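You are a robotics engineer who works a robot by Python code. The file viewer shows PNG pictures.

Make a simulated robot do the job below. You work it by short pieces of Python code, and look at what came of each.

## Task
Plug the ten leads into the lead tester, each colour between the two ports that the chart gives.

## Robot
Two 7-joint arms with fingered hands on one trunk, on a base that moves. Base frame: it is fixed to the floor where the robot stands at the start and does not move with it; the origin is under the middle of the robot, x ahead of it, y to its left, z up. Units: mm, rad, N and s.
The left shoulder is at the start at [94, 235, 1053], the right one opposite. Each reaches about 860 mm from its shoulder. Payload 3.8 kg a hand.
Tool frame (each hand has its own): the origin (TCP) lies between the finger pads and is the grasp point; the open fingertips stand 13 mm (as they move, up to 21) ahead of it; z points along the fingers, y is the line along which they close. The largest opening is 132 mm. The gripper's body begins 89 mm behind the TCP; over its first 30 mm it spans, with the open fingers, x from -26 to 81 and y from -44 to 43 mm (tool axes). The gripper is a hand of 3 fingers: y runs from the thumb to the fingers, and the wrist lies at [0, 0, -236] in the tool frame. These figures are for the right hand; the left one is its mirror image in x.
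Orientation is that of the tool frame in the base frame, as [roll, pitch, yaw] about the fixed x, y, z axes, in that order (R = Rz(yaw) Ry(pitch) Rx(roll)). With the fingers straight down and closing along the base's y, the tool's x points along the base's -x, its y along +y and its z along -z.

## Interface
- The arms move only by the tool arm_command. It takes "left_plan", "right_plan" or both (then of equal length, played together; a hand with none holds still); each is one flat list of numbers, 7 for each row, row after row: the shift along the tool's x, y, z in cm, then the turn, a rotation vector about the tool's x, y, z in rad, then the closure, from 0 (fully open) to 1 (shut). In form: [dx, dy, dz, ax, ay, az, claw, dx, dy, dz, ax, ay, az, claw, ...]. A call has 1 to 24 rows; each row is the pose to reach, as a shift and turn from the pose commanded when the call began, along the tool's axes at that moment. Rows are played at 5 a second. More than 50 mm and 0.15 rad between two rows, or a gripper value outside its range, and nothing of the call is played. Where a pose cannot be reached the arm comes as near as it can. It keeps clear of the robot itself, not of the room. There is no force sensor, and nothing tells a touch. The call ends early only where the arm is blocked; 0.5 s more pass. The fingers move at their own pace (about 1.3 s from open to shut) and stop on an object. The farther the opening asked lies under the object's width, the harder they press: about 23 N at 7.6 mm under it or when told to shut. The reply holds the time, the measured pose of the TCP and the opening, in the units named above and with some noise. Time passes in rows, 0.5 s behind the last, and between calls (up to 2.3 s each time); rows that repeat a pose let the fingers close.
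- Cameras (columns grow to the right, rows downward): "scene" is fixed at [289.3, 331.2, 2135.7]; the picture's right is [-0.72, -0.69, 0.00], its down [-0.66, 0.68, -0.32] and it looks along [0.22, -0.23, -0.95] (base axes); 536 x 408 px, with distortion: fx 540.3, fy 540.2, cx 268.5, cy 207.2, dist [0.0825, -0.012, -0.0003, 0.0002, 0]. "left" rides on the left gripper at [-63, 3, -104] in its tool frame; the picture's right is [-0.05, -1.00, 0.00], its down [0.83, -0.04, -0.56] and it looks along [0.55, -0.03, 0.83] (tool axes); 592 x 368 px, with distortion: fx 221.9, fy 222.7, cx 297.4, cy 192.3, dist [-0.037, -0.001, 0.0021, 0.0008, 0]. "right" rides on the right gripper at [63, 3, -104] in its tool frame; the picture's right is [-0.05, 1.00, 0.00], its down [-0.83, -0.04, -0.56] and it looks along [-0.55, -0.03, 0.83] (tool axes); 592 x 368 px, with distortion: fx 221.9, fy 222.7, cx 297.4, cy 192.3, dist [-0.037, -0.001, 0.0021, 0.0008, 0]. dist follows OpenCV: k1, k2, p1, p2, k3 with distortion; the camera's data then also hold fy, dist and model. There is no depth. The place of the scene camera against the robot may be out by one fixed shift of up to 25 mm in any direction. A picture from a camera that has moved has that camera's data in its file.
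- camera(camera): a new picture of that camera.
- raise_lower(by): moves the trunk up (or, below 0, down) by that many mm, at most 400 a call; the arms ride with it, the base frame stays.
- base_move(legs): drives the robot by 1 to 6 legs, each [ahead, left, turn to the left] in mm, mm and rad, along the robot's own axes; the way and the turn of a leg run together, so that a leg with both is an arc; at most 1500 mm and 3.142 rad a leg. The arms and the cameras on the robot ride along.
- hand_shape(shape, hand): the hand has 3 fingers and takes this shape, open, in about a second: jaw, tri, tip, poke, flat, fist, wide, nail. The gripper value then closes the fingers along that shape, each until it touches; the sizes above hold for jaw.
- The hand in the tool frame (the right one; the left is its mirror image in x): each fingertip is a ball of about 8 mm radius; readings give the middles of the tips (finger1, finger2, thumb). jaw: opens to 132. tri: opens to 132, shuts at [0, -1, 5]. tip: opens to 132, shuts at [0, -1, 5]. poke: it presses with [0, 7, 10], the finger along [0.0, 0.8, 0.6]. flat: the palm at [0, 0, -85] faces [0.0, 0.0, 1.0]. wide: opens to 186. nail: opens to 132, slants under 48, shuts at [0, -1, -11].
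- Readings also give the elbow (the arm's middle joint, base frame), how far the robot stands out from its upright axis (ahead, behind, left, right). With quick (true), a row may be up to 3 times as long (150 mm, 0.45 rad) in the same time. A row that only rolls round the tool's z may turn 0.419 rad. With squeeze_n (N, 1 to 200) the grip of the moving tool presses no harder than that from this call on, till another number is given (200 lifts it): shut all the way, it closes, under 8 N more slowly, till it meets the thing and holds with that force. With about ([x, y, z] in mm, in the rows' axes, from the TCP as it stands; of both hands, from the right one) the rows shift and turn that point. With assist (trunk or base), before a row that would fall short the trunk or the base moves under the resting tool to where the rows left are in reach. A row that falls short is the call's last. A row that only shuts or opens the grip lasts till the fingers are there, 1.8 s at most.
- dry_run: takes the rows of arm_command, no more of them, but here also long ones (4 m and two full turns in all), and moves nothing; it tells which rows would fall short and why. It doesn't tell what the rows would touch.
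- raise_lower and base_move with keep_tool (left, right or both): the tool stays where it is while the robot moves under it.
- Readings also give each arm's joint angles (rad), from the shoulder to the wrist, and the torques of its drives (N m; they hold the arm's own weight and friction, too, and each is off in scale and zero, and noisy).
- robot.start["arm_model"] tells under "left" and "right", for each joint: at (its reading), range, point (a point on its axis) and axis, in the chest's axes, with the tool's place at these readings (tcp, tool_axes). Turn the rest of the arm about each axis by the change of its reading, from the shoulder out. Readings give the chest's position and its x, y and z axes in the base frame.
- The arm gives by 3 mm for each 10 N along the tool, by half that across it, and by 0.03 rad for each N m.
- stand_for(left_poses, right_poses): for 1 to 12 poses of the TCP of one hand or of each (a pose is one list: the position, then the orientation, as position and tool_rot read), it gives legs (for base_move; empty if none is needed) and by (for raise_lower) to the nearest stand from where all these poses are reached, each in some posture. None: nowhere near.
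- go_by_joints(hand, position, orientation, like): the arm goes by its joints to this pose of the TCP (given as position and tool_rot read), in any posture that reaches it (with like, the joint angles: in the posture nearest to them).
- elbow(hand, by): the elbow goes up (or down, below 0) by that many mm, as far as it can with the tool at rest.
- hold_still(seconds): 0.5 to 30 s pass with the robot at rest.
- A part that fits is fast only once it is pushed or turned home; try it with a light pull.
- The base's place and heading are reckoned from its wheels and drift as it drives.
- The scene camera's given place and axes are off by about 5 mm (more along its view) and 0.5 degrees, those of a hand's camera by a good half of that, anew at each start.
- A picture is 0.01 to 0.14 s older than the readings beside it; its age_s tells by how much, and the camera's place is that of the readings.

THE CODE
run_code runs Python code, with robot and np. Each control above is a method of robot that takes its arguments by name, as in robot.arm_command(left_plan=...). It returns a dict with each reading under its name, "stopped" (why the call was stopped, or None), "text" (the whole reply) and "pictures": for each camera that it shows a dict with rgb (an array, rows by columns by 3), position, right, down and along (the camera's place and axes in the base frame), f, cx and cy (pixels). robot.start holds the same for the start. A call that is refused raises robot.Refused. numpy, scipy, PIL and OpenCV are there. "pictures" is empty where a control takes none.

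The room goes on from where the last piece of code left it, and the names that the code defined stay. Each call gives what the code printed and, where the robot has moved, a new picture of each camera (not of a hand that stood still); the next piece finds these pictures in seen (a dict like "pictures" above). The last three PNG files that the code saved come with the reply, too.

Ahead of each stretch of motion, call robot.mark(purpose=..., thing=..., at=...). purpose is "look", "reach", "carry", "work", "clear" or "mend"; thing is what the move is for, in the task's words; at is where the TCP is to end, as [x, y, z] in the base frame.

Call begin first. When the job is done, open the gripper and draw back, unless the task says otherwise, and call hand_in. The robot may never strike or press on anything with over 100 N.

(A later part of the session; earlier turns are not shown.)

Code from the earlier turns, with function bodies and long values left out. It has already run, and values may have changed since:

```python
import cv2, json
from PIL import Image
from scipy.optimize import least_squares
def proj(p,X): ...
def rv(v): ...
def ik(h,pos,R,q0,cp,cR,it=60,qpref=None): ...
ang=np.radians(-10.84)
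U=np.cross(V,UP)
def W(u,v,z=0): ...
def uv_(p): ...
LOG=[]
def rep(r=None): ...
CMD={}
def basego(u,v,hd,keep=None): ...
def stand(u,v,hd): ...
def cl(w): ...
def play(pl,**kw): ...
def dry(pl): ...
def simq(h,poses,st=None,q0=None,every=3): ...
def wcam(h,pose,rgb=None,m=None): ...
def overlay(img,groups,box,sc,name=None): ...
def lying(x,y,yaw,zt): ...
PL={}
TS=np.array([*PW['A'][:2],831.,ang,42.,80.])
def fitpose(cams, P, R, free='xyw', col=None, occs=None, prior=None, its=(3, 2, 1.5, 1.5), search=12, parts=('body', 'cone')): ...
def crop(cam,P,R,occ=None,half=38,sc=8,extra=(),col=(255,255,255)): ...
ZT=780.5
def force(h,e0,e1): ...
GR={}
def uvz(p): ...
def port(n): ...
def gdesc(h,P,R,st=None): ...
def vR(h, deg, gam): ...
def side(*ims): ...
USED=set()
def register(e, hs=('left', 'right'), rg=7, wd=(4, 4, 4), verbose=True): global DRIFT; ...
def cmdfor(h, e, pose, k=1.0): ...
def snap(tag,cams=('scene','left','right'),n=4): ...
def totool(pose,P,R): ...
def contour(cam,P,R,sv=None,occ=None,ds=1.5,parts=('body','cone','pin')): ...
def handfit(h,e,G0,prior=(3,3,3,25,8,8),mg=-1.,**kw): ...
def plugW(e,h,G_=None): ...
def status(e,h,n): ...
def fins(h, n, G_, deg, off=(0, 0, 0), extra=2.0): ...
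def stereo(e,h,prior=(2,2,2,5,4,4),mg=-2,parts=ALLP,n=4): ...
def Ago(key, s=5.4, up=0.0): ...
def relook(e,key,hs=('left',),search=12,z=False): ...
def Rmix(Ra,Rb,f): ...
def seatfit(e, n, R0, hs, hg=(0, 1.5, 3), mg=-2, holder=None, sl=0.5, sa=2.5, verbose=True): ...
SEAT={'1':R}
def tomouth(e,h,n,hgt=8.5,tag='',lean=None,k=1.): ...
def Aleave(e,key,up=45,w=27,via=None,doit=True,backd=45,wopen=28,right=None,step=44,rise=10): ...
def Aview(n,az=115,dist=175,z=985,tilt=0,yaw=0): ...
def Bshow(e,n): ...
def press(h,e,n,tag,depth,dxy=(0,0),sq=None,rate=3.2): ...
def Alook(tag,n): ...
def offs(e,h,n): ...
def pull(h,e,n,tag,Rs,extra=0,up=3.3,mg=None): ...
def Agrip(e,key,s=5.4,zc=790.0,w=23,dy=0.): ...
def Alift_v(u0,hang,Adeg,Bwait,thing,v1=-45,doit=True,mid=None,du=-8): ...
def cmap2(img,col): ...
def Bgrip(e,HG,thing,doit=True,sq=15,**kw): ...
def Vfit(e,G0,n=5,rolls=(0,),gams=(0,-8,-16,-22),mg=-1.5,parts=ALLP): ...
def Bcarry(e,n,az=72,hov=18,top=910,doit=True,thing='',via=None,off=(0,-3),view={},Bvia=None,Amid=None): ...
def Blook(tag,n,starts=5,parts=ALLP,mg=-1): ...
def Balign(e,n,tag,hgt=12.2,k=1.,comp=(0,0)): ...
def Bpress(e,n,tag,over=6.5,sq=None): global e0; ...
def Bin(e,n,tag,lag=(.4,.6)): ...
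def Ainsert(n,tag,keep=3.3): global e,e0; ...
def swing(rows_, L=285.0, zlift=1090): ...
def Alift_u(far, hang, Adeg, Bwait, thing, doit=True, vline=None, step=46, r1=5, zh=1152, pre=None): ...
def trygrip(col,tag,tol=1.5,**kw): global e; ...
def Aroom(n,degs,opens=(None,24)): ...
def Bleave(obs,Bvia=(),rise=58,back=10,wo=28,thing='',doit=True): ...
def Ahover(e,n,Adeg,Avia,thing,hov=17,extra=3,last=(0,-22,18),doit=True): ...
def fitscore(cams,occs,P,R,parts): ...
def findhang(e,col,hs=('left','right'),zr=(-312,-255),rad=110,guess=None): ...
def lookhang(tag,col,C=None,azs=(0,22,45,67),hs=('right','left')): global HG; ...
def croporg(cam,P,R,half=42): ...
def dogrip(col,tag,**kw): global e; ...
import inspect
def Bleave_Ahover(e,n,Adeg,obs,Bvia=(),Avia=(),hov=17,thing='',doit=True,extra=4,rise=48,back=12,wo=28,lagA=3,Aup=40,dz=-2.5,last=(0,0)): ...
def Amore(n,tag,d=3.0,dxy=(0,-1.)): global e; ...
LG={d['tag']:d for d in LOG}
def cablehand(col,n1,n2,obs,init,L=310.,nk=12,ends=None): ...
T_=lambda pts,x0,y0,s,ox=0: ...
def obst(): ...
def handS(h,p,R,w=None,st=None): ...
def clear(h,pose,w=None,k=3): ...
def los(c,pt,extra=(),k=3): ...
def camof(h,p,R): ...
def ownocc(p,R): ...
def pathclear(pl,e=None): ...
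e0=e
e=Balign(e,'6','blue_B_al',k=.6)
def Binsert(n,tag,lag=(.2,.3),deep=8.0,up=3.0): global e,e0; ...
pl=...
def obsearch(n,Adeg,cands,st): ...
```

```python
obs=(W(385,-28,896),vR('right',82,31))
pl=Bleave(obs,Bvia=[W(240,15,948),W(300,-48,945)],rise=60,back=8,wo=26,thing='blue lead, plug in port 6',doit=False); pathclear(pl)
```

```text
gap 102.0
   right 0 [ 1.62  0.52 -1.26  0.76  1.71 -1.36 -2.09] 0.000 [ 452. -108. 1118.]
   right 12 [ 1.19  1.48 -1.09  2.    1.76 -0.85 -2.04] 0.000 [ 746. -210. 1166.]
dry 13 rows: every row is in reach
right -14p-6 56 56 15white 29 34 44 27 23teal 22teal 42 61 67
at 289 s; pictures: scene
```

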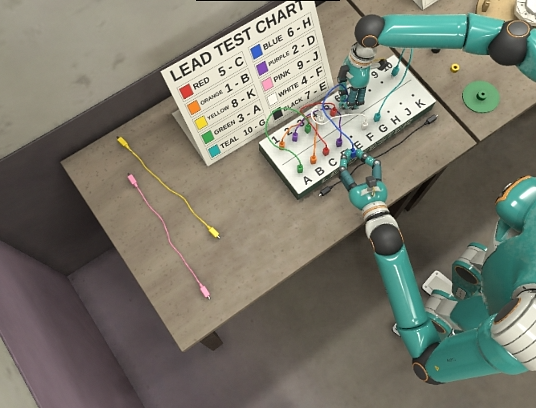

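```python
pl=Bleave(obs,Bvia=[W(240,15,948),W(300,-48,945)],rise=60,back=8,wo=26,thing='blue lead, plug in port 6')
robot.mark(purpose='carry',thing='blue lead, plug for port H',at=[float(x) for x in CMD['left'][0]+35*U])
r=basego(325,-535,15); print(r['stopped']); rep()
e=snap('blue_base'); register(e,rg=9,wd=(8,8,8))
```

```text
gap 102.0
   right 0 [ 1.62  0.52 -1.26  0.76  1.71 -1.36 -2.09] 0.000 [ 452. -108. 1118.]
   right 12 [ 1.19  1.48 -1.09  2.    1.76 -0.85 -2.04] 0.000 [ 746. -210. 1166.]
dry 13 rows: every row is in reach
right rows 13 err [ 2.3 -0.4 -1.2] [ 3. -3. -3.]
None
left uvz [134.9 -59.3 906.1] w 9.6 q [ 0.29  0.31 -0.28  2.11  0.51 -0.61  1.4 ] elb [ -13. -551.  838.]
right uvz [419.9 -26.8 896.2] w 35.6 q [ 1.22  1.49 -1.12  1.99  1.77 -0.84 -2.05] elb [ 781. -211. 1168.]
base uv [ 324. -542.] hd 14.9 chest [24.6, -330.2, 1155.2] out [533.0, 280.0, 395.0, 598.0]
drift [-2.97 -6.75 -1.93]
  left ['7', '8', 'H', 'J', 'K'] corr [ 0.   0.6  0.6 -0.5 -0.8  0.1] res [0.7 0.1 0.  0.1 0.1]
  right ['H', 'J', 'K'] corr [-0.  -0.6 -0.7 -0.6  0.3 -0. ] res [0.  0.  0.1]
at 294 s; pictures: scene, right, left
```

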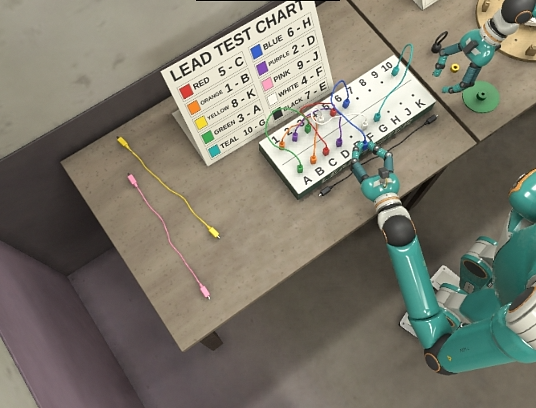

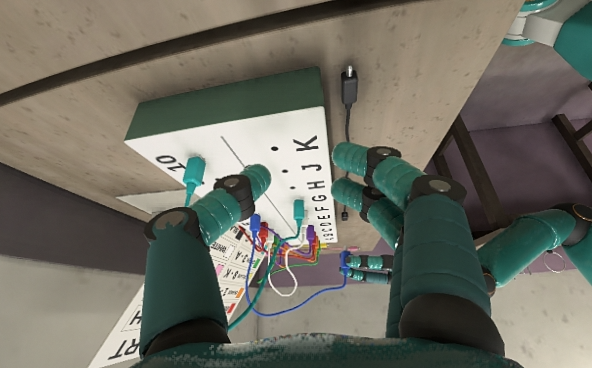

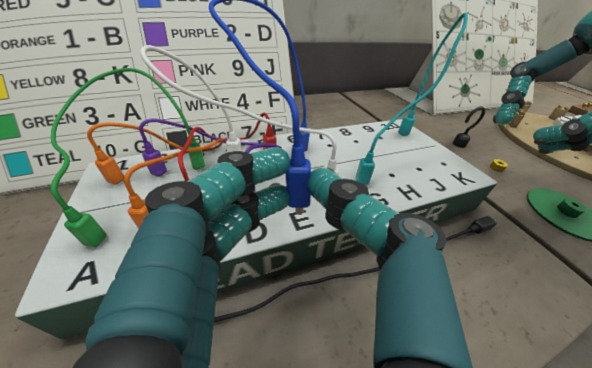

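```python
pl=Ahover(e,'H',4,[(.55,W(235,-58,903))],'blue lead, plug for port H',hov=16,last=(0,-18,14),doit=False); pathclear(pl)
```

```text
gap 56.0
   left 0 [ 0.28  0.27 -0.29  2.12  0.46 -0.62  1.4 ] 0.000 [   2. -552.  835.]
   left 4 [ 0.07 -0.34 -0.44  1.98 -0.24 -0.45  1.35] 0.000 [ 205. -575.  851.]
   left 8 [ 0.25 -0.4  -0.48  1.58 -1.32 -0.4   2.41] 0.000 [ 215. -523.  859.]
[[142, -59, 906], [163, -59, 905], [191, -59, 904], [218, -58, 903], [243, -51, 899], [263, -36, 889], [280, -19, 878], [282, -6, 868], [282, -2, 865]]
dry 9 rows: every row is in reach
left 56 59 51 52 41 28 20G 10G 6G
at 294 s; pictures: scene
```

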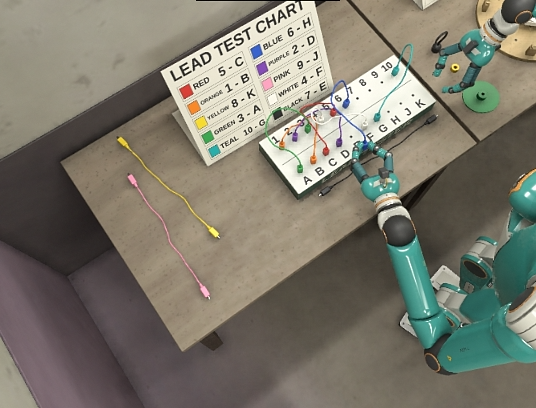

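```python
pl=Ahover(e,'H',4,[(.55,W(235,-58,903))],'blue lead, plug for port H',hov=16,last=(0,-18,14))
e=Alook('blue_A_hover','H'); e0=e
```

```text
gap 56.0
   left 0 [ 0.28  0.27 -0.29  2.12  0.46 -0.62  1.4 ] 0.000 [   2. -552.  835.]
   left 4 [ 0.07 -0.34 -0.44  1.98 -0.24 -0.45  1.35] 0.000 [ 205. -575.  851.]
   left 8 [ 0.25 -0.4  -0.48  1.58 -1.32 -0.4   2.41] 0.000 [ 215. -523.  859.]
[[142, -59, 906], [163, -59, 905], [191, -59, 904], [218, -58, 903], [243, -51, 899], [263, -36, 889], [280, -19, 878], [282, -6, 868], [282, -2, 865]]
dry 9 rows: every row is in reach
left rows 9 err [-0.9 -0.6  0.1] [ 4. -0. -3.]
left uvz [283.2  -2.8 865.1] w 9.6 q [ 0.45 -0.13 -0.71  1.59 -1.18 -0.73  2.61] elb [ 137. -483.  844.]
right uvz [420.4 -26.8 896.1] w 35.6 q [ 1.22  1.49 -1.12  1.99  1.77 -0.84 -2.05] elb [ 783. -212. 1168.]
base uv [ 324. -542.] hd 14.9 chest [24.3, -330.7, 1155.5] out [546.0, 280.0, 311.0, 598.0]
drift [-2.5  -6.83 -3.24]
  left ['9', 'E'] corr [ 0.2  0.2 -0.3 -0.1  0.1  0.2] res [0. 0.]
  right ['H', 'J', 'K'] corr [-0.2 -0.2 -0.8 -1.1  0.5 -0.8] res [0.3 0.2 0. ]
left gam -87.9 side -4.7 | f1 [-32.2 -10.6   3.9] f2 [ -7.7 -11.9   5.1] th [-17.5  14.2   4.7] | tip [28.3 -4.4 10.3] {'rms': 0.56, 'n': 141, 'sd': array([0.4 , 0.06, 0.53, 0.53, 0.37, 0.1 ]), 'score': [0.73, 0.72, 0.72, 0.72], 'tipspread': array([0. , 0.1, 0.1, 0.1])}
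port H face u,v,z [ 0.4  0.3 15. ] tip [ 0.4 -0.   5.2] lean 2.1
{'rms': 0.57, 'n': 201, 'sd': array([0.11, 0.06, 0.12, 0.5 , 0.19, 0.11]), 'score': [0.74, 0.74, 0.74, 0.74], 'tipspread': array([0., 0., 0., 0.])}
port H face u,v,z [ 0.4  0.3 15.1] tip [0.4 0.1 5.3] lean 1.3
tilt 2.9 yaw 4.8 roll 2.1 | f1 [-32.2 -10.6   3.5] f2 [ -7.7 -11.9   5. ] th [-17.5  14.2   4.4] | tip [28.2 -4.4 10.4]
at 298 s; pictures: scene, left, a.png
```

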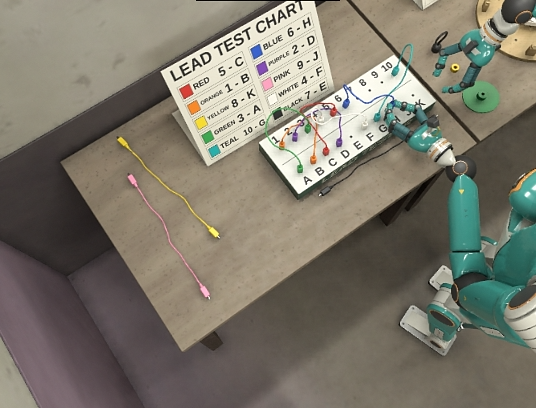

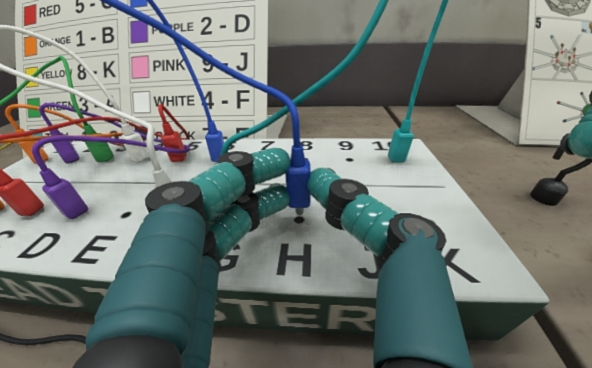

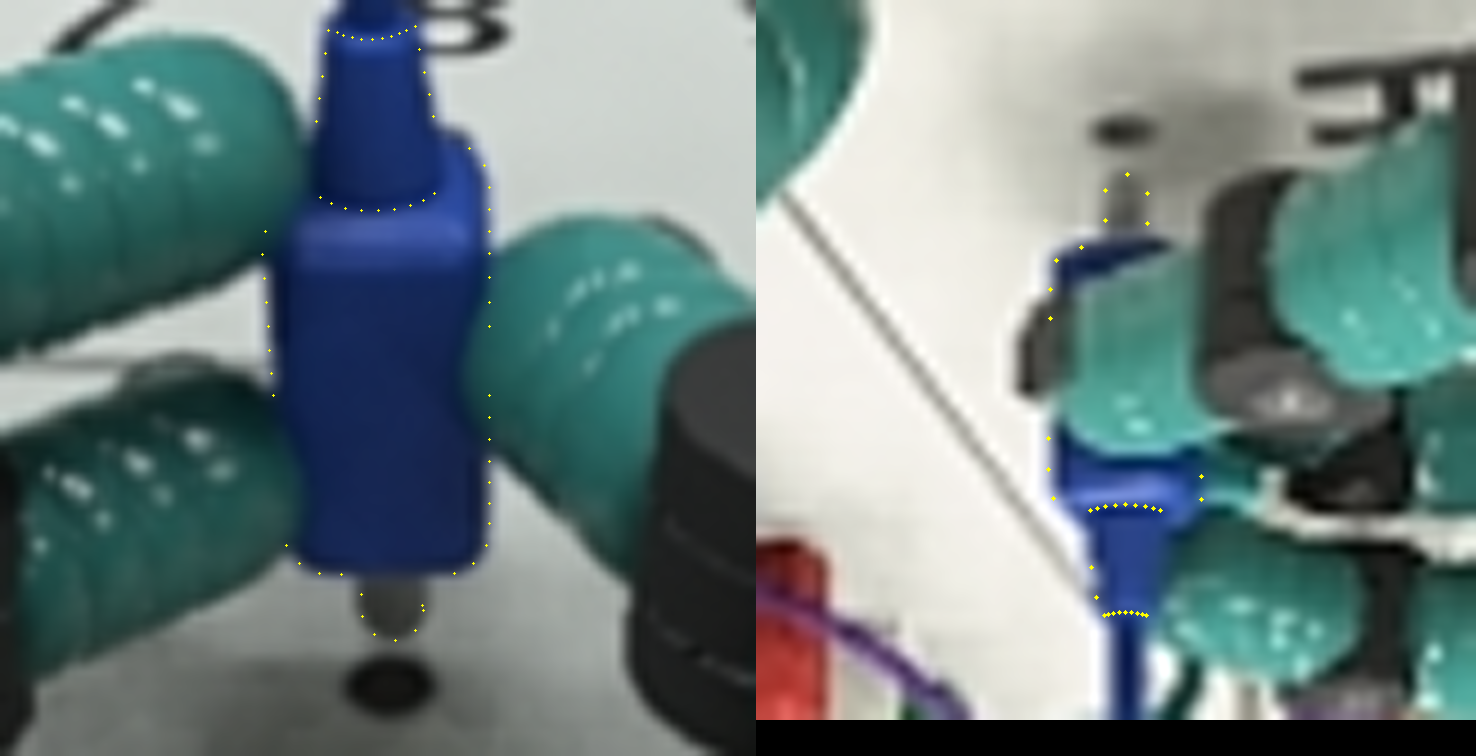

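```python
def Ainsert2(n,tag,deep=10.,mouth=True):
    global e
    if mouth:
        e=tomouth(e,'left',n,9.0,tag+'_mouth'); a,b=stereo(e,'left'); status(e,'left',n); Image.fromarray(side(a,b)).save('b.png')
    o,hg=offs(e,'left',n)
    if np.linalg.norm(o[:2])>1.3: print('off'); return False
    Rs=plugW(e,'left')[1]
    e=press('left',e,n,tag+'_press',hg+deep,(-o[0]*.6,-o[1]*.6))
    P,R,im=seatfit(e,n,Rs,('left','right'),hg=(0,2,4,7)); Image.fromarray(im).save('a.png'); SEAT[n]=R
    if P[2]-port(n)[2]>.7: print('not flush'); return False
    e=pull('left',e,n,tag+'_pull',R,up=3.3)
    if e['hgt']<.8: USED.add(n); return True
robot.mark(purpose='work',thing='blue plug into port H',at=[float(x) for x in CMD['left'][0]-[0,0,15]])
print(Ainsert2('H','blue_A'))
```

```text
left rows 2 err [-0.8  1.3  0.8] [ 4. -0. -3.]
force [-1.8  0.3 -0.3]
port H face u,v,z [-0.8  0.1  9.4] tip [-0.9 -0.2 -0.4] lean 1.3
{'rms': 0.63, 'n': 203, 'sd': array([0.11, 0.06, 0.14, 0.51, 0.21, 0.11]), 'score': [0.68, 0.68, 0.68, 0.68], 'tipspread': array([0., 0., 0., 0.])}
port H face u,v,z [-0.9 -0.1  9.5] tip [-0.9 -0.4 -0.3] lean 1.8
left rows 7 err [-0.3  0.4  8.1] [ -1. -13.  -4.]
blue_A_press cmd z 839.5 z 847.9 force [ 0.1  2.2 14.6] [[-11.7, 11.3, 4.3], [12.6, 9.9, 4.4], [-0.3, -15.9, 3.0]]
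port H face u,v,z [ 0.7  0.2 -1.4] tip [  0.7  -0.  -11.2] lean 1.1
seat H ('left', 'right') height -0.1 +-0.2 others [np.float64(-0.0), np.float64(1.5), np.float64(7.0)] play [-0.2 -0.1] lean [ 1.  -0.6] roll 0.2 score 0.68
left rows 2 err [-0.8  0.6 -2.3] [ 5.  3. -3.]
blue_A_pull cmd z 851.2 z 849.1 force [-1.5  1.8 -4.2] w 10.5
port H face u,v,z [ 0.6  0.2 -0.3] tip [  0.5  -0.1 -10.1] lean 2.0
seat H ('left', 'right') height 0.1 +-0.2 others [np.float64(-0.0)] play [-0.3 -0.1] lean [ 1.  -0.2] roll 0.5 score 0.71
True
at 301 s; pictures: scene, left, b.png, a.png
```

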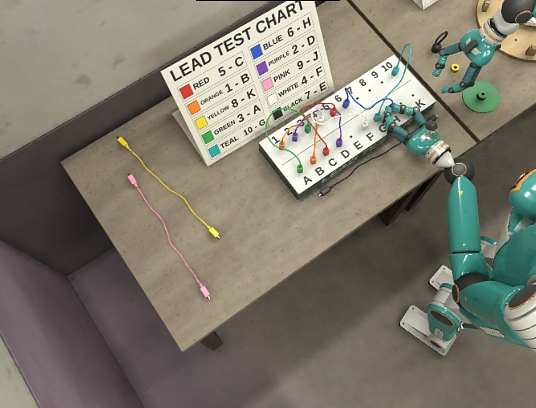

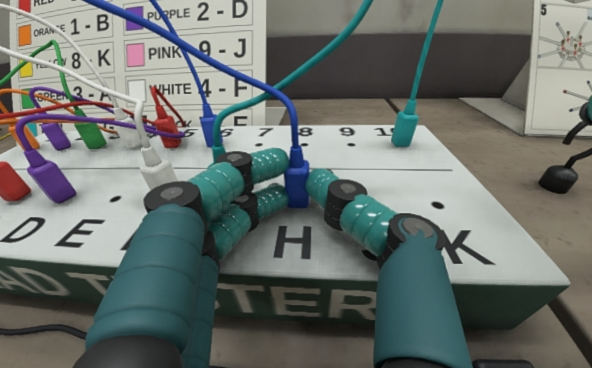

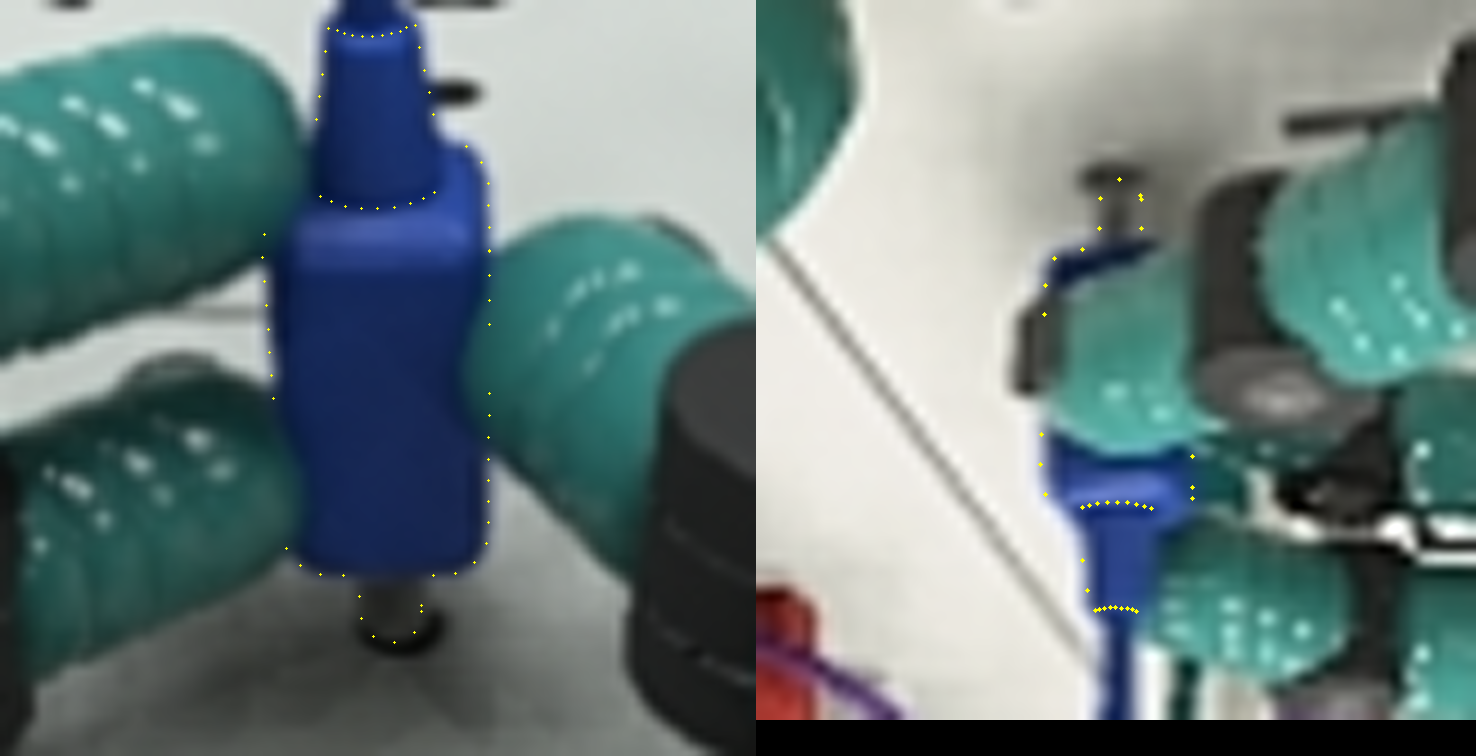

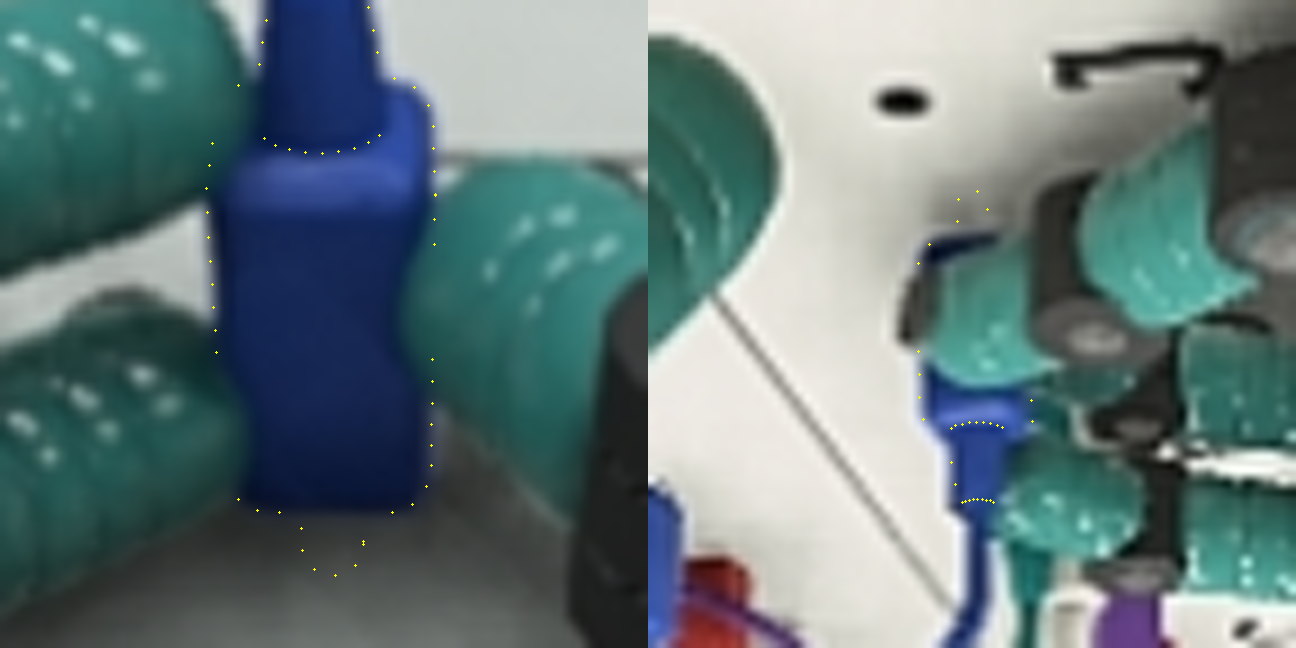

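```python
D={}
for d in LOG:
    for h in('left','right'):
        w=d['st'][h+'_width']; T=np.array(d['st'][h+'_fingertips'])
        if w>17: D.setdefault(int(round(w/3)*3),[]).append(T.ravel())
for k in sorted(D): print(k,len(D[k]),np.mean(D[k],0).round(1))
print(robot.start.keys()); print(robot.start['arm_model'].keys())
# black plug, wall from right camera views
e=snap('blue_done'); register(e,verbose=False)
im=relook(e,'black_r',hs=('right',),search=15)
ec=LG['blue_hang3']; im2=relook(ec,'black_l',hs=('right',),search=12)
Image.fromarray(side(im,im2)).save('a.png'); print(TS)
```

```text
24 7 [ -1.7  19.6  -2.1   1.9  19.4  -1.3  -0.  -20.3  -3.5]
27 6 [ -8.1  21.2   5.    8.1  21.4   5.2   0.2 -22.5   4.2]
30 5 [ -6.9  21.6   4.4   7.6  22.3   4.7   0.1 -23.    3.6]
33 9 [ 11.7  26.2   6.1 -12.2  26.    5.5  -0.6 -27.    4. ]
36 51 [ 12.3  26.    5.5 -12.1  25.8   5.1   0.3 -27.4   3.9]
39 5 [ 11.9  28.    5.6 -12.5  28.2   5.7   0.2 -29.6   4.8]
42 2 [-12.2  27.8   4.8  11.8  28.1   5.4   0.2 -29.8   3.5]
51 4 [ 12.3  33.3   4.4 -11.5  33.2   5.    0.5 -33.5   3.6]
132 8 [  0.3  74.2   5.   -0.2  74.3   4.8   0.2 -74.8   4.1]
dict_keys(['stopped', 'text', 'time', 'left_position', 'left_tool_rot', 'left_width', 'left_shape', 'left_fingertips', 'left_joint angles', 'left_joint torques', 'left_elbow', 'right_position', 'right_tool_rot', 'right_width', 'right_shape', 'right_fingertips', 'right_joint angles', 'right_joint torques', 'right_elbow', 'trunk travel left (down, up)', 'robot x, y, heading', 'stands out', 'chest position', 'chest axes', 'pictures', 'arm_model'])
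dict_keys(['left', 'right'])
black_r [406.7 -71.2] -90.2 {'rms': 0.38, 'n': 83, 'sd': array([0.11, 0.17, 0.22])} in tool [ 42.9  45.  100.8]
black_l [-33.4 -32.9] 74.8 {'rms': 0.66, 'n': 27, 'sd': array([1.46, 2.1 , 2.01])} in tool [-254.2   25.6  245.7]
[ 611.03 -112.13  830.07   -0.2    42.16   80.19]
at 301 s; pictures: a.png
```

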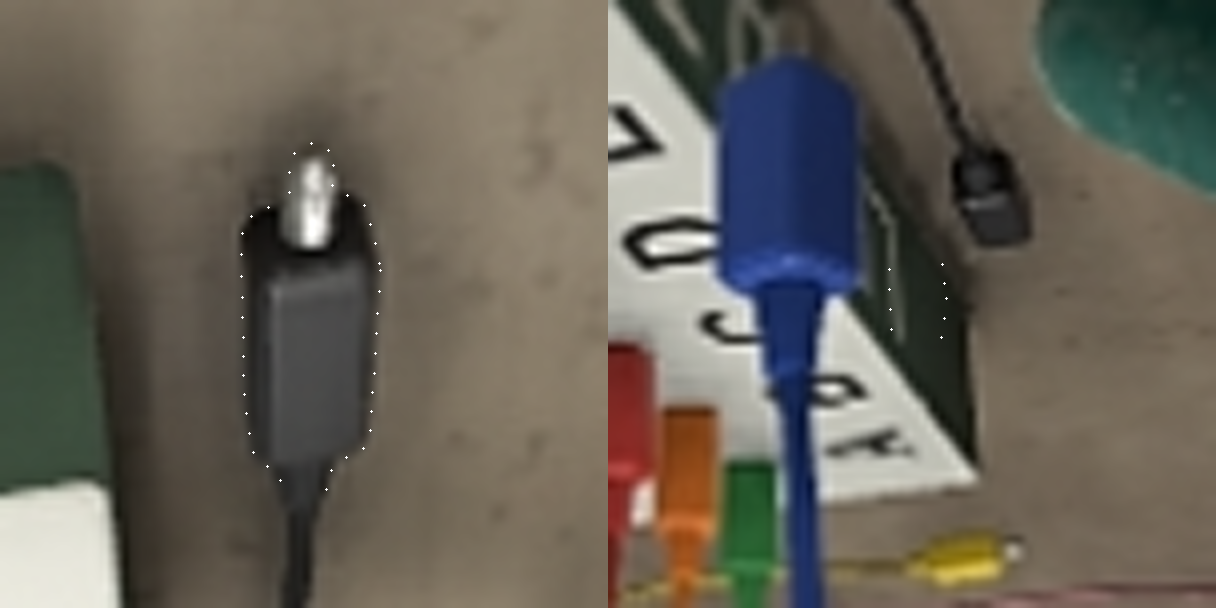

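```python
def setPL(key,u,v,deg): p=W(u,v); PL[key]=np.r_[p[:2],ang+np.radians(deg)]
setPL('black_l',14.5,-66.9,88.1); setPL('black_h',17.5,-129,90)
print(uv_(np.r_[PL['black_l'][:2],0]))
pl=Aleave(e,'black_h',up=52,w=132,backd=55,wopen=21,relax=2.5,via=[(.3,W(225,-100,900)),(.8,W(95,-128,895))],doit=False)
print([round(132*(1-x[2])) for x in pl['left']]); pathclear(pl)
```

```text
[ 14.5 -66.9]
gap 64.0
   left 0 [ 0.44 -0.13 -0.71  1.55 -1.23 -0.7   2.68] 0.000 [ 134. -485.  840.]
   left 3 [ 0.33 -0.1  -0.77  1.71 -1.18 -0.74  2.55] 0.000 [ 130. -519.  832.]
   left 6 [ 0.38  0.14 -0.77  2.13 -0.49 -1.02  1.88] 0.000 [  52. -517.  830.]
   left 9 [ 0.58  0.37 -0.63  2.32  0.1  -1.41  1.57] 0.000 [ -31. -461.  863.]
   left 12 [ 0.76  0.55 -0.49  2.28  0.61 -1.64  1.34] 0.000 [ -89. -416.  915.]
   left 15 [ 0.93  0.67 -0.47  2.11  0.94 -1.84  1.08] 0.000 [-120. -382.  966.]
   left 18 [ 1.05  0.75 -0.58  1.89  1.05 -1.94  0.77] 0.000 [-133. -364. 1002.]
   left 20 [ 1.02  0.75 -0.62  1.85  1.01 -1.91  0.71] 0.000 [-133. -368.  996.]
[[283.0, -2.0, 849.0], [283.0, -2.0, 849.0], [283.0, -12.0, 851.0], [283.0, -41.0, 860.0], [275.0, -63.0, 869.0], [262.0, -74.0, 878.0], [248.0, -84.0, 886.0], [234.0, -93.0, 894.0], [219.0, -100.0, 899.0], [202.0, -105.0, 899.0], [184.0, -109.0, 898.0], [167.0, -113.0, 898.0], [149.0, -116.0, 897.0], [131.0, -120.0, 896.0], [114.0, -124.0, 896.0], [95.0, -127.0, 894.0], [74.0, -128.0, 891.0], [52.0, -128.0, 886.0], [34.0, -128.0, 872.0], [29.0, -128.0, 854.0], [28.0, -128.0, 847.0]]
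dry 21 rows: every row is in reach
[0, 21, 21, 21, 21, 21, 21, 21, 21, 21, 21, 21, 21, 21, 21, 21, 56, 93, 131, 132, 132]
left -14p-H 2G 6H 28 49 60 72 82 89 91 95 100 98 96 94 90 69 46 24org 26 24B
at 301 s; pictures: scene
```

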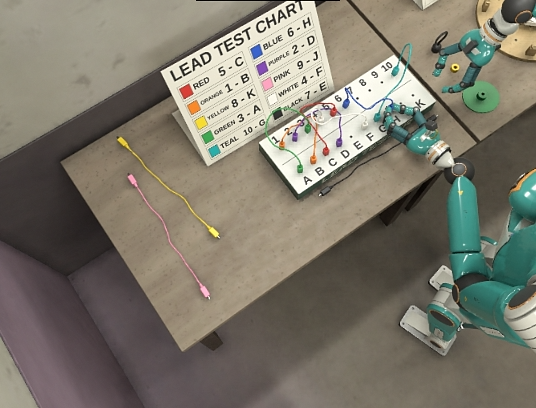

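```python
rows_=pl['left']; n_=len(rows_)
pl={'left':[(p,R,c if i<7 else cl(21+111*min(1,(i-6)/9))) for i,(p,R,c) in enumerate(rows_)]}; pathclear(pl)
robot.mark(purpose='clear',thing='blue lead, plug in port H',at=[float(x) for x in rows_[4][0]])
robot.mark(purpose='reach',thing='black lead',at=[float(x) for x in rows_[-1][0]])
play(pl); rep()
e=snap('black_A_above'); register(e); e0=e; print(e['st']['left_fingertips'])
cam=e['cam']['left']; P,R=lying(*PL['black_l'],ZT)
wl=np.array([W(u,-39,z) for z in (ZT,830) for u in np.arange(-45,120,4.)])
Image.fromarray(overlay(e['left']['rgb'],[(contour(cam,P,R,ds=2.5)[1],(255,255,0)),(proj(cam,wl),(255,0,0))],(100,40,340,260),5)).save('a.png')
```

```text
left -14p-H 2G 6H 28 49 60 72 81 86 88 91 84 77 66 57 46 39 29 23org 26 24B
left rows 21 err [-0.4 -1.9  2.1] [-1. -1. -2.]
left uvz [  29.6 -127.8  849.3] w 131.4 q [ 1.18  0.89 -0.87  1.85  1.18 -1.71  0.82] elb [-161. -361. 1051.]
right uvz [420.1 -26.8 895.5] w 35.6 q [ 1.22  1.49 -1.12  1.99  1.77 -0.84 -2.05] elb [ 780. -211. 1169.]
base uv [ 324. -542.] hd 14.9 chest [23.7, -331.4, 1154.5] out [557.0, 280.0, 493.0, 598.0]
drift [-2.35 -7.79 -2.  ]
  left [] corr [-0.  0. -0.  0. -0. -0.] res [0.]
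  right ['J', 'K'] corr [-0.  -0.  -0.  -0.1  0.   0.3] res [0.1 0. ]
[[-11.5, 74.0, 5.5], [12.1, 74.2, 5.2], [-0.9, -75.3, 4.0]]
at 307 s; pictures: scene, left, a.png
```

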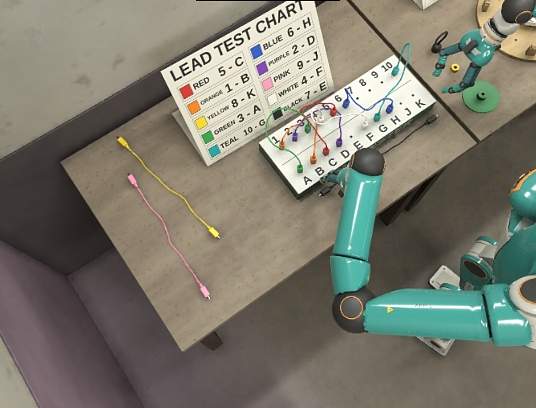

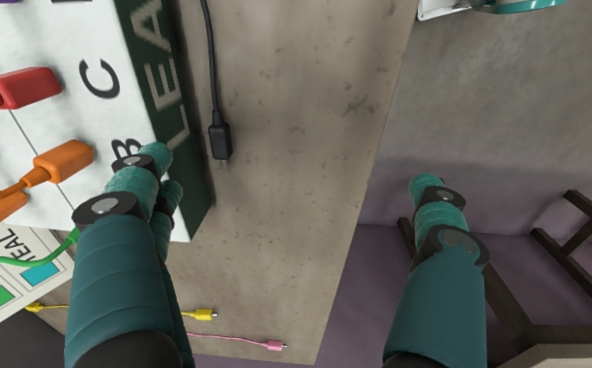

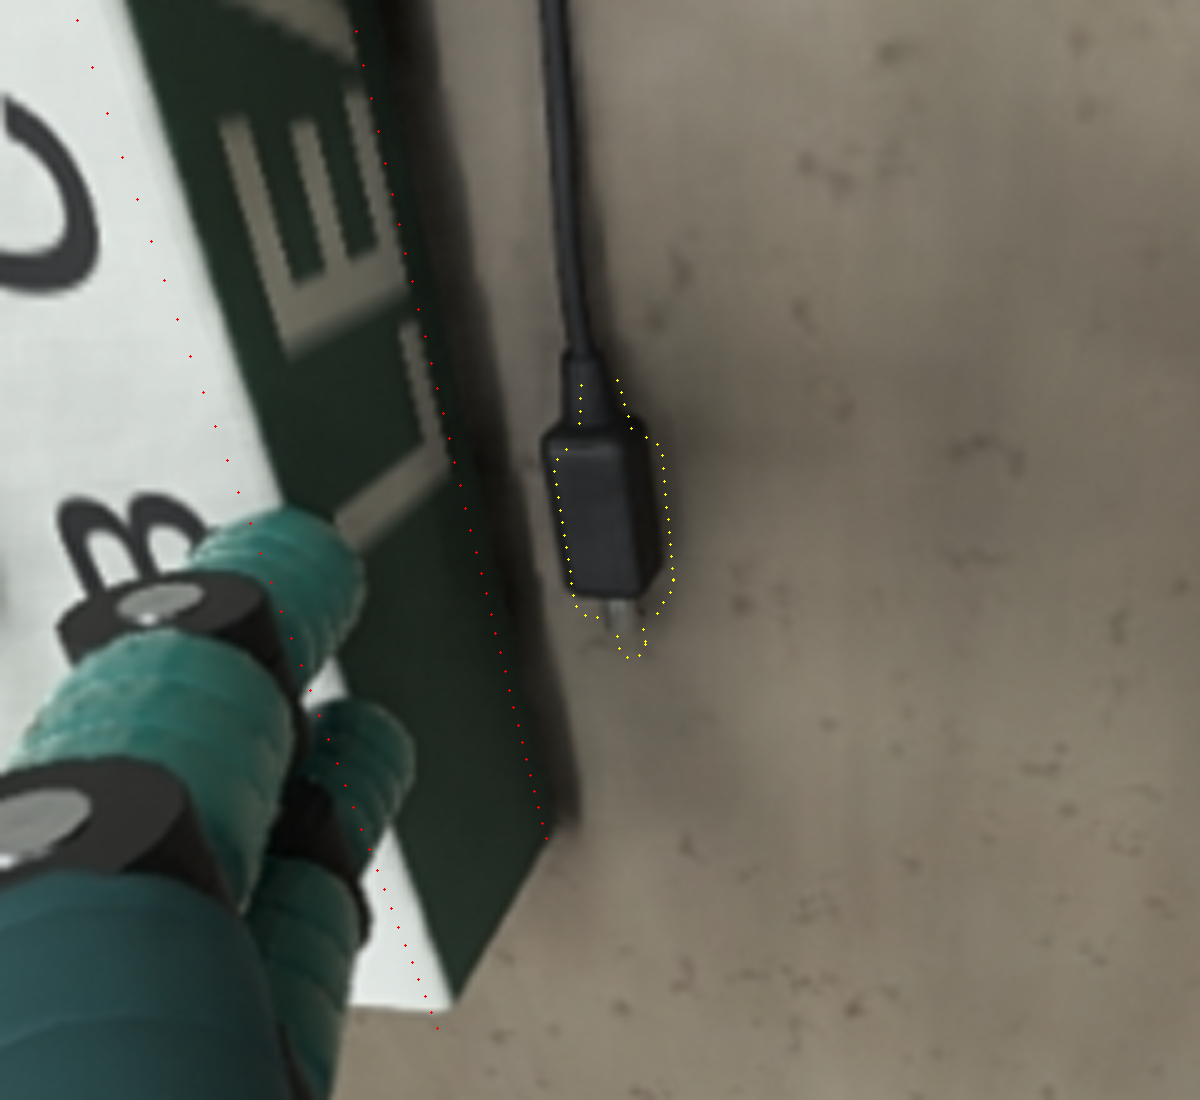

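```python
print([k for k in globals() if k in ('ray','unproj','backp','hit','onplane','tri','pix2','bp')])
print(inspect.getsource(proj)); 
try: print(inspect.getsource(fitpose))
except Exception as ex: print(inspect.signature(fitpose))
def onz(cam,px,z,x0=None):
    o=least_squares(lambda x:proj(cam,W(x[0],x[1],z))[0]-px,x0 if x0 is not None else uv_(np.array(cam['position'])) + [-60,0]); return o.x.round(1)
T5=lambda x,y:np.array([x/5+100-.5,y/5+40-.5])
for p in [(128,0),(205,255),(282,503),(453,1000)]: print('top',onz(cam,T5(*p),830,[20,-40]))
for p in [(548,835),(500,590),(440,300),(380,0)]: print('bottom',onz(cam,T5(*p),ZT,[20,-40]))
for p in [(543,440),(572,597),(625,440),(640,597)]: print('plug top',onz(cam,T5(*p),ZT+12.5,[20,-60]))
pw,Rw=e['W']['left']; print([uvz(pw+Rw@np.array(t)).round(1) for t in e['st']['left_fingertips']])
```

```text
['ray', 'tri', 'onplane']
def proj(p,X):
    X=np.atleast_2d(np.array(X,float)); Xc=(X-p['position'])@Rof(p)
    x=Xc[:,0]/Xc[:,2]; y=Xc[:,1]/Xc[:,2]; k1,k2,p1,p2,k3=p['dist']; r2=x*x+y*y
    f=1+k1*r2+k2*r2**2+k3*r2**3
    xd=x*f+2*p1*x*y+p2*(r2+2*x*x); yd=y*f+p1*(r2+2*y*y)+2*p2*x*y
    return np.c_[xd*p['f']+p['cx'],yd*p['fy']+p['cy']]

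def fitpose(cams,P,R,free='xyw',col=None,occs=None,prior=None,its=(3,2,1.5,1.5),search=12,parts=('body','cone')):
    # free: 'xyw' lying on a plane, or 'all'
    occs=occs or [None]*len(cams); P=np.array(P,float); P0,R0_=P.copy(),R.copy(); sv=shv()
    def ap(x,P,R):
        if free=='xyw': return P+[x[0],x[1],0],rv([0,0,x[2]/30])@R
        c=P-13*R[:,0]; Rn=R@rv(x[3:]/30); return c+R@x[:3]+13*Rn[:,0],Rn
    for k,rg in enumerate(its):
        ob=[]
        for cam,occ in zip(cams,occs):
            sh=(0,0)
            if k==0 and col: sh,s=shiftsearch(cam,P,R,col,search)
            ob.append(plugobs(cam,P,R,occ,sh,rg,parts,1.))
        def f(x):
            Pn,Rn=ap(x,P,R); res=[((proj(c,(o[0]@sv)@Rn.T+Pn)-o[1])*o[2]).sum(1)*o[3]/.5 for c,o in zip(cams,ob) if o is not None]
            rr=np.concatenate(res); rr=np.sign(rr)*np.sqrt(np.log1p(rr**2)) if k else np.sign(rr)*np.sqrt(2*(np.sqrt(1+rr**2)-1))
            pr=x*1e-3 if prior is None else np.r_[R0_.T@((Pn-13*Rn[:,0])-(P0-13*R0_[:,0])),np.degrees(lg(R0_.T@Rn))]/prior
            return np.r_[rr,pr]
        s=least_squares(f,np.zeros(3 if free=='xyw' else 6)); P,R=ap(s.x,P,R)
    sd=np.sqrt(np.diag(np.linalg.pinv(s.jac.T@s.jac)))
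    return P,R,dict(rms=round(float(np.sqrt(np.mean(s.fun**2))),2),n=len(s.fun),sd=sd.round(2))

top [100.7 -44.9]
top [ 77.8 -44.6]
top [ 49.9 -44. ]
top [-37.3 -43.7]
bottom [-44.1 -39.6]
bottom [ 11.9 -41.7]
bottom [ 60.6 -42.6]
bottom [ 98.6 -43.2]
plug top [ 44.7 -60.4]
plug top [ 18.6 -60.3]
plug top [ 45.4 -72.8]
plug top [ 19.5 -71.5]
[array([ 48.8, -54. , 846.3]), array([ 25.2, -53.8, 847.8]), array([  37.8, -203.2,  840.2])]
at 307 s; pictures: none, as the robot has not moved
```

```python
ct=wcam('left',(np.zeros(3),np.eye(3)))
def onx(px,x):
    return least_squares(lambda y:proj(ct,[x,y[0],y[1]])[0]-px,[50,-20]).x.round(1)
for nm,px,xs in [('dip',(132,160),(-20,-22,-24)),('dip outer',(111.5,166),(-20,-22,-24)),('pip',(104,205),(-22,-24,-26)),('pip outer',(72,217),(-22,-24,-26))]:
    print(nm,[onx(np.array(px,float),x) for x in xs])
print('tip proj',proj(ct,np.array(e['st']['left_fingertips'])).round(1))
for p in [(417,20),(398,90),(375,165),(352,245),(330,320)]: print('edge',onz(cam,np.array(p,float),ZT,[20,-190]))
P,R,inf=fitpose([cam],*lying(*np.r_[W(17.8,-66)[:2],ang+np.radians(89)],ZT)); print(uvz(P),np.degrees(np.arctan2(R[1,0],R[0,0])-ang),inf)
Image.fromarray(side(crop(cam,P,R,None),cv2.resize(e['left']['rgb'][120:260,50:200],None,fx=5,fy=5,interpolation=cv2.INTER_CUBIC))).save('a.png')
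Image.fromarray(cv2.resize(e['right']['rgb'][190:300,300:420],None,fx=8,fy=8,interpolation=cv2.INTER_CUBIC)).save('b.png')
```

```text
dip [array([ 70.6, -17. ]), array([ 67.5, -20.9]), array([ 64.3, -24.7])]
dip outer [array([ 75.6, -22.9]), array([ 72.2, -26.5]), array([ 68.8, -30.1])]
pip [array([ 57.5, -50.6]), array([ 54.9, -53.1]), array([ 52.2, -55.5])]
pip outer [array([ 62.7, -56.5]), array([ 59.8, -58.7]), array([ 56.9, -60.9])]
tip proj [[157.1 155.7]
 [168.1 192.6]
 [426.  186.4]]
edge [ 115.9 -193.3]
edge [  76.2 -193.6]
edge [  16.7 -192.6]
edge [ -85.2 -193.1]
edge [-271.2 -194.3]
[ 18.06 -65.73 787.4 ] 89.37215594034939 {'rms': 0.47, 'n': 110, 'sd': array([0.11, 0.11, 0.18])}
at 307 s; pictures: a.png, b.png
```

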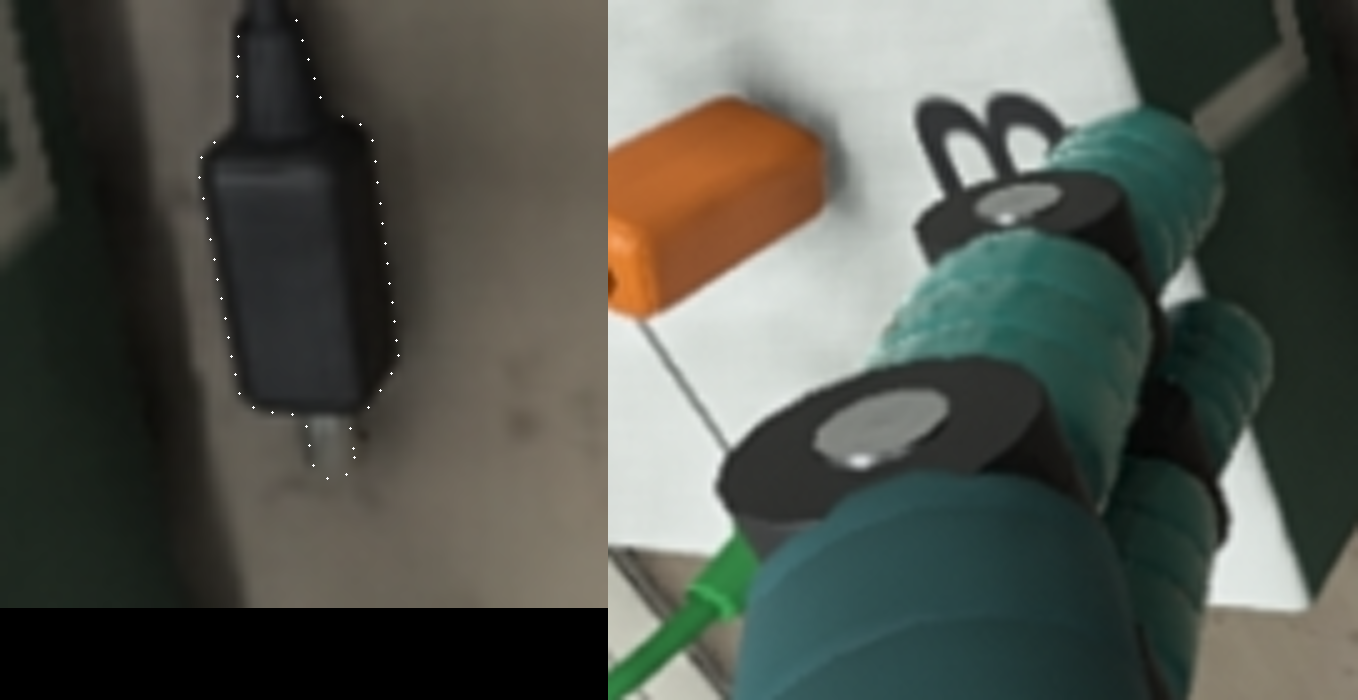

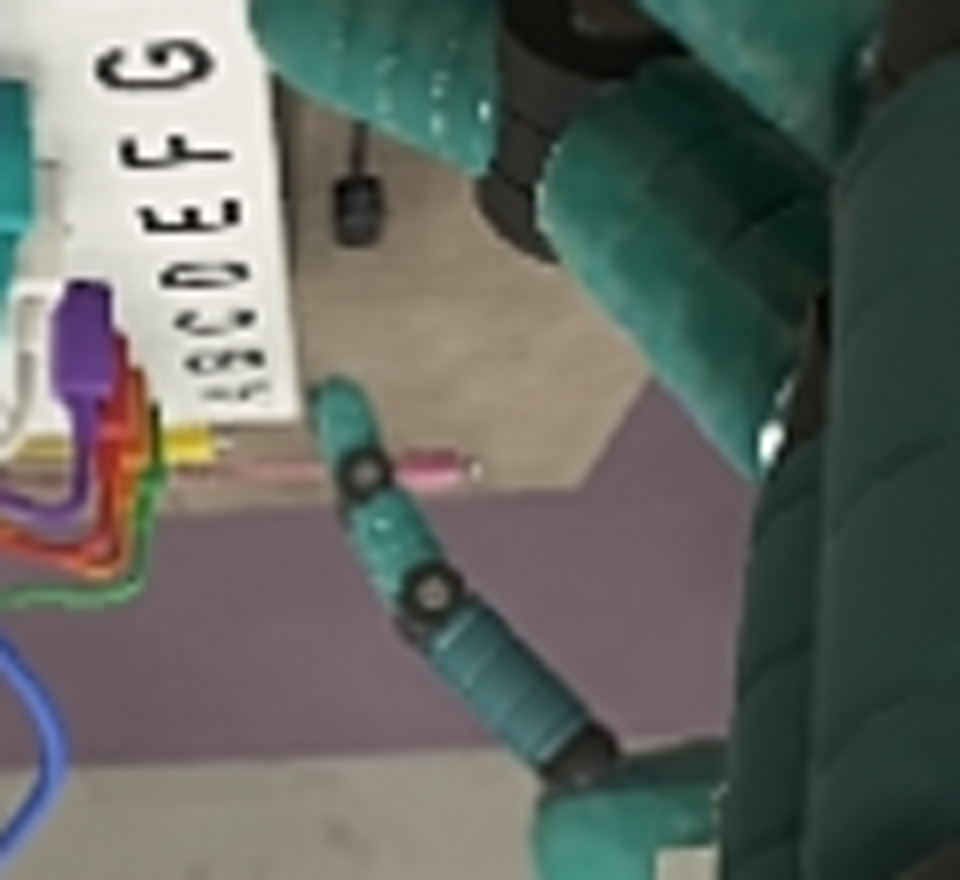

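```python
PL['black_l']=np.r_[P[:2],np.arctan2(R[1,0],R[0,0])]
pw,Rw=e['W']['left']; T=np.array([[-12,74.1,5.3],[12,74.1,5.3],[0,-75,4]])
Rs=rv(U*np.radians(-4.3))@Rw
if (Rs@T[2])[2]<(Rw@T[2])[2]: Rs=rv(U*np.radians(4.3))@Rw
def at_f2(u,v,z,R): return cmdfor('left',e,(W(u,v,z)-R@T[1],R))
u2=18.06+34.5
ps=[at_f2(u2-12,-57,832,Rmix(Rw,Rs,.5)),at_f2(u2-2,-56,812,Rs),at_f2(u2,-54.3,798,Rs),at_f2(u2,-54.5,791,Rs)]
print([uvz(W(u2,-54.5,791)+Rs@(t-T[1])).round(1) for t in T])
pf=ps[-1]
pl={'left':[(p,R_,0.) for p,R_ in ps]+[(pf[0],pf[1],cl(w)) for w in (122,108,94,80,66,52,40)]}
simq('left',pl['left'],every=3); dry(pl)
setPL('black_t',20,-110,80); g=cmdfor('left',e,Ago('black_t')); dry({'left':[(g[0],g[1],0.)]})
```

```text
[array([ 76.5, -54.6, 789.8]), array([ 52.6, -54.5, 791. ]), array([  64.2, -203.6,  794.8])]
   left 0 [ 1.18  0.85 -0.9   1.82  1.18 -1.73  0.84] 0.000 [-148. -352. 1042.]
   left 3 [ 1.16  0.78 -0.95  1.73  1.14 -1.69  0.82] 0.000 [-132. -346. 1025.]
   left 6 [ 1.16  0.78 -0.95  1.73  1.14 -1.69  0.82] 0.000 [-132. -346. 1025.]
   left 9 [ 1.16  0.78 -0.95  1.73  1.14 -1.69  0.82] 0.000 [-132. -346. 1025.]
   left 10 [ 1.16  0.78 -0.95  1.73  1.14 -1.69  0.82] 0.000 [-132. -346. 1025.]
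dry 11 rows: every row is in reach
dry 1 rows: every row is in reach
at 307 s; pictures: scene
```

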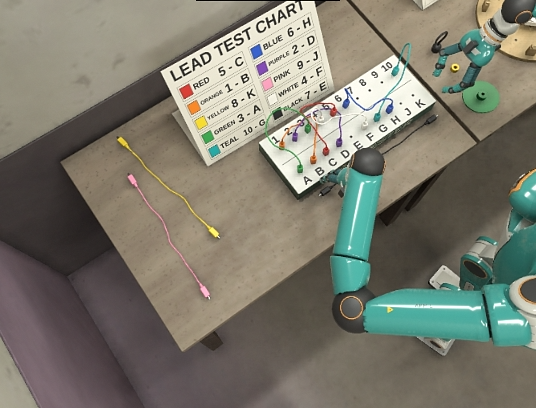

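```python
robot.mark(purpose='reach',thing='black lead',at=[float(x) for x in pf[0]])
play({'left':[(p,R_,0.) for p,R_ in ps]})
e=snap('black_A_down',('left','right')); register(e,verbose=False); print('force',force('left',e0,e).round(1),e['st']['left_fingertips'])
pw,Rw=e['W']['left']; print([uvz(pw+Rw@np.array(t)).round(1) for t in e['st']['left_fingertips']])
cam=e['cam']['left']; P,R=lying(*PL['black_l'],ZT)
Image.fromarray(overlay(e['left']['rgb'],[(contour(cam,P,R,ds=2.5)[1],(255,255,0))],(90,100,260,260),6)).save('a.png')
```

```text
left rows 4 err [-1.3 -1.2  1.4] [ 1.  1. -2.]
force [ 0.2  0.4 -1.1] [[-11.5, 74.0, 5.5], [12.1, 74.2, 5.2], [-0.9, -75.3, 4.0]]
[array([ 76.1, -55.9, 788.9]), array([ 52.5, -55.6, 790.5]), array([  65. , -205.1,  794.5])]
at 308 s; pictures: scene, left, a.png
```

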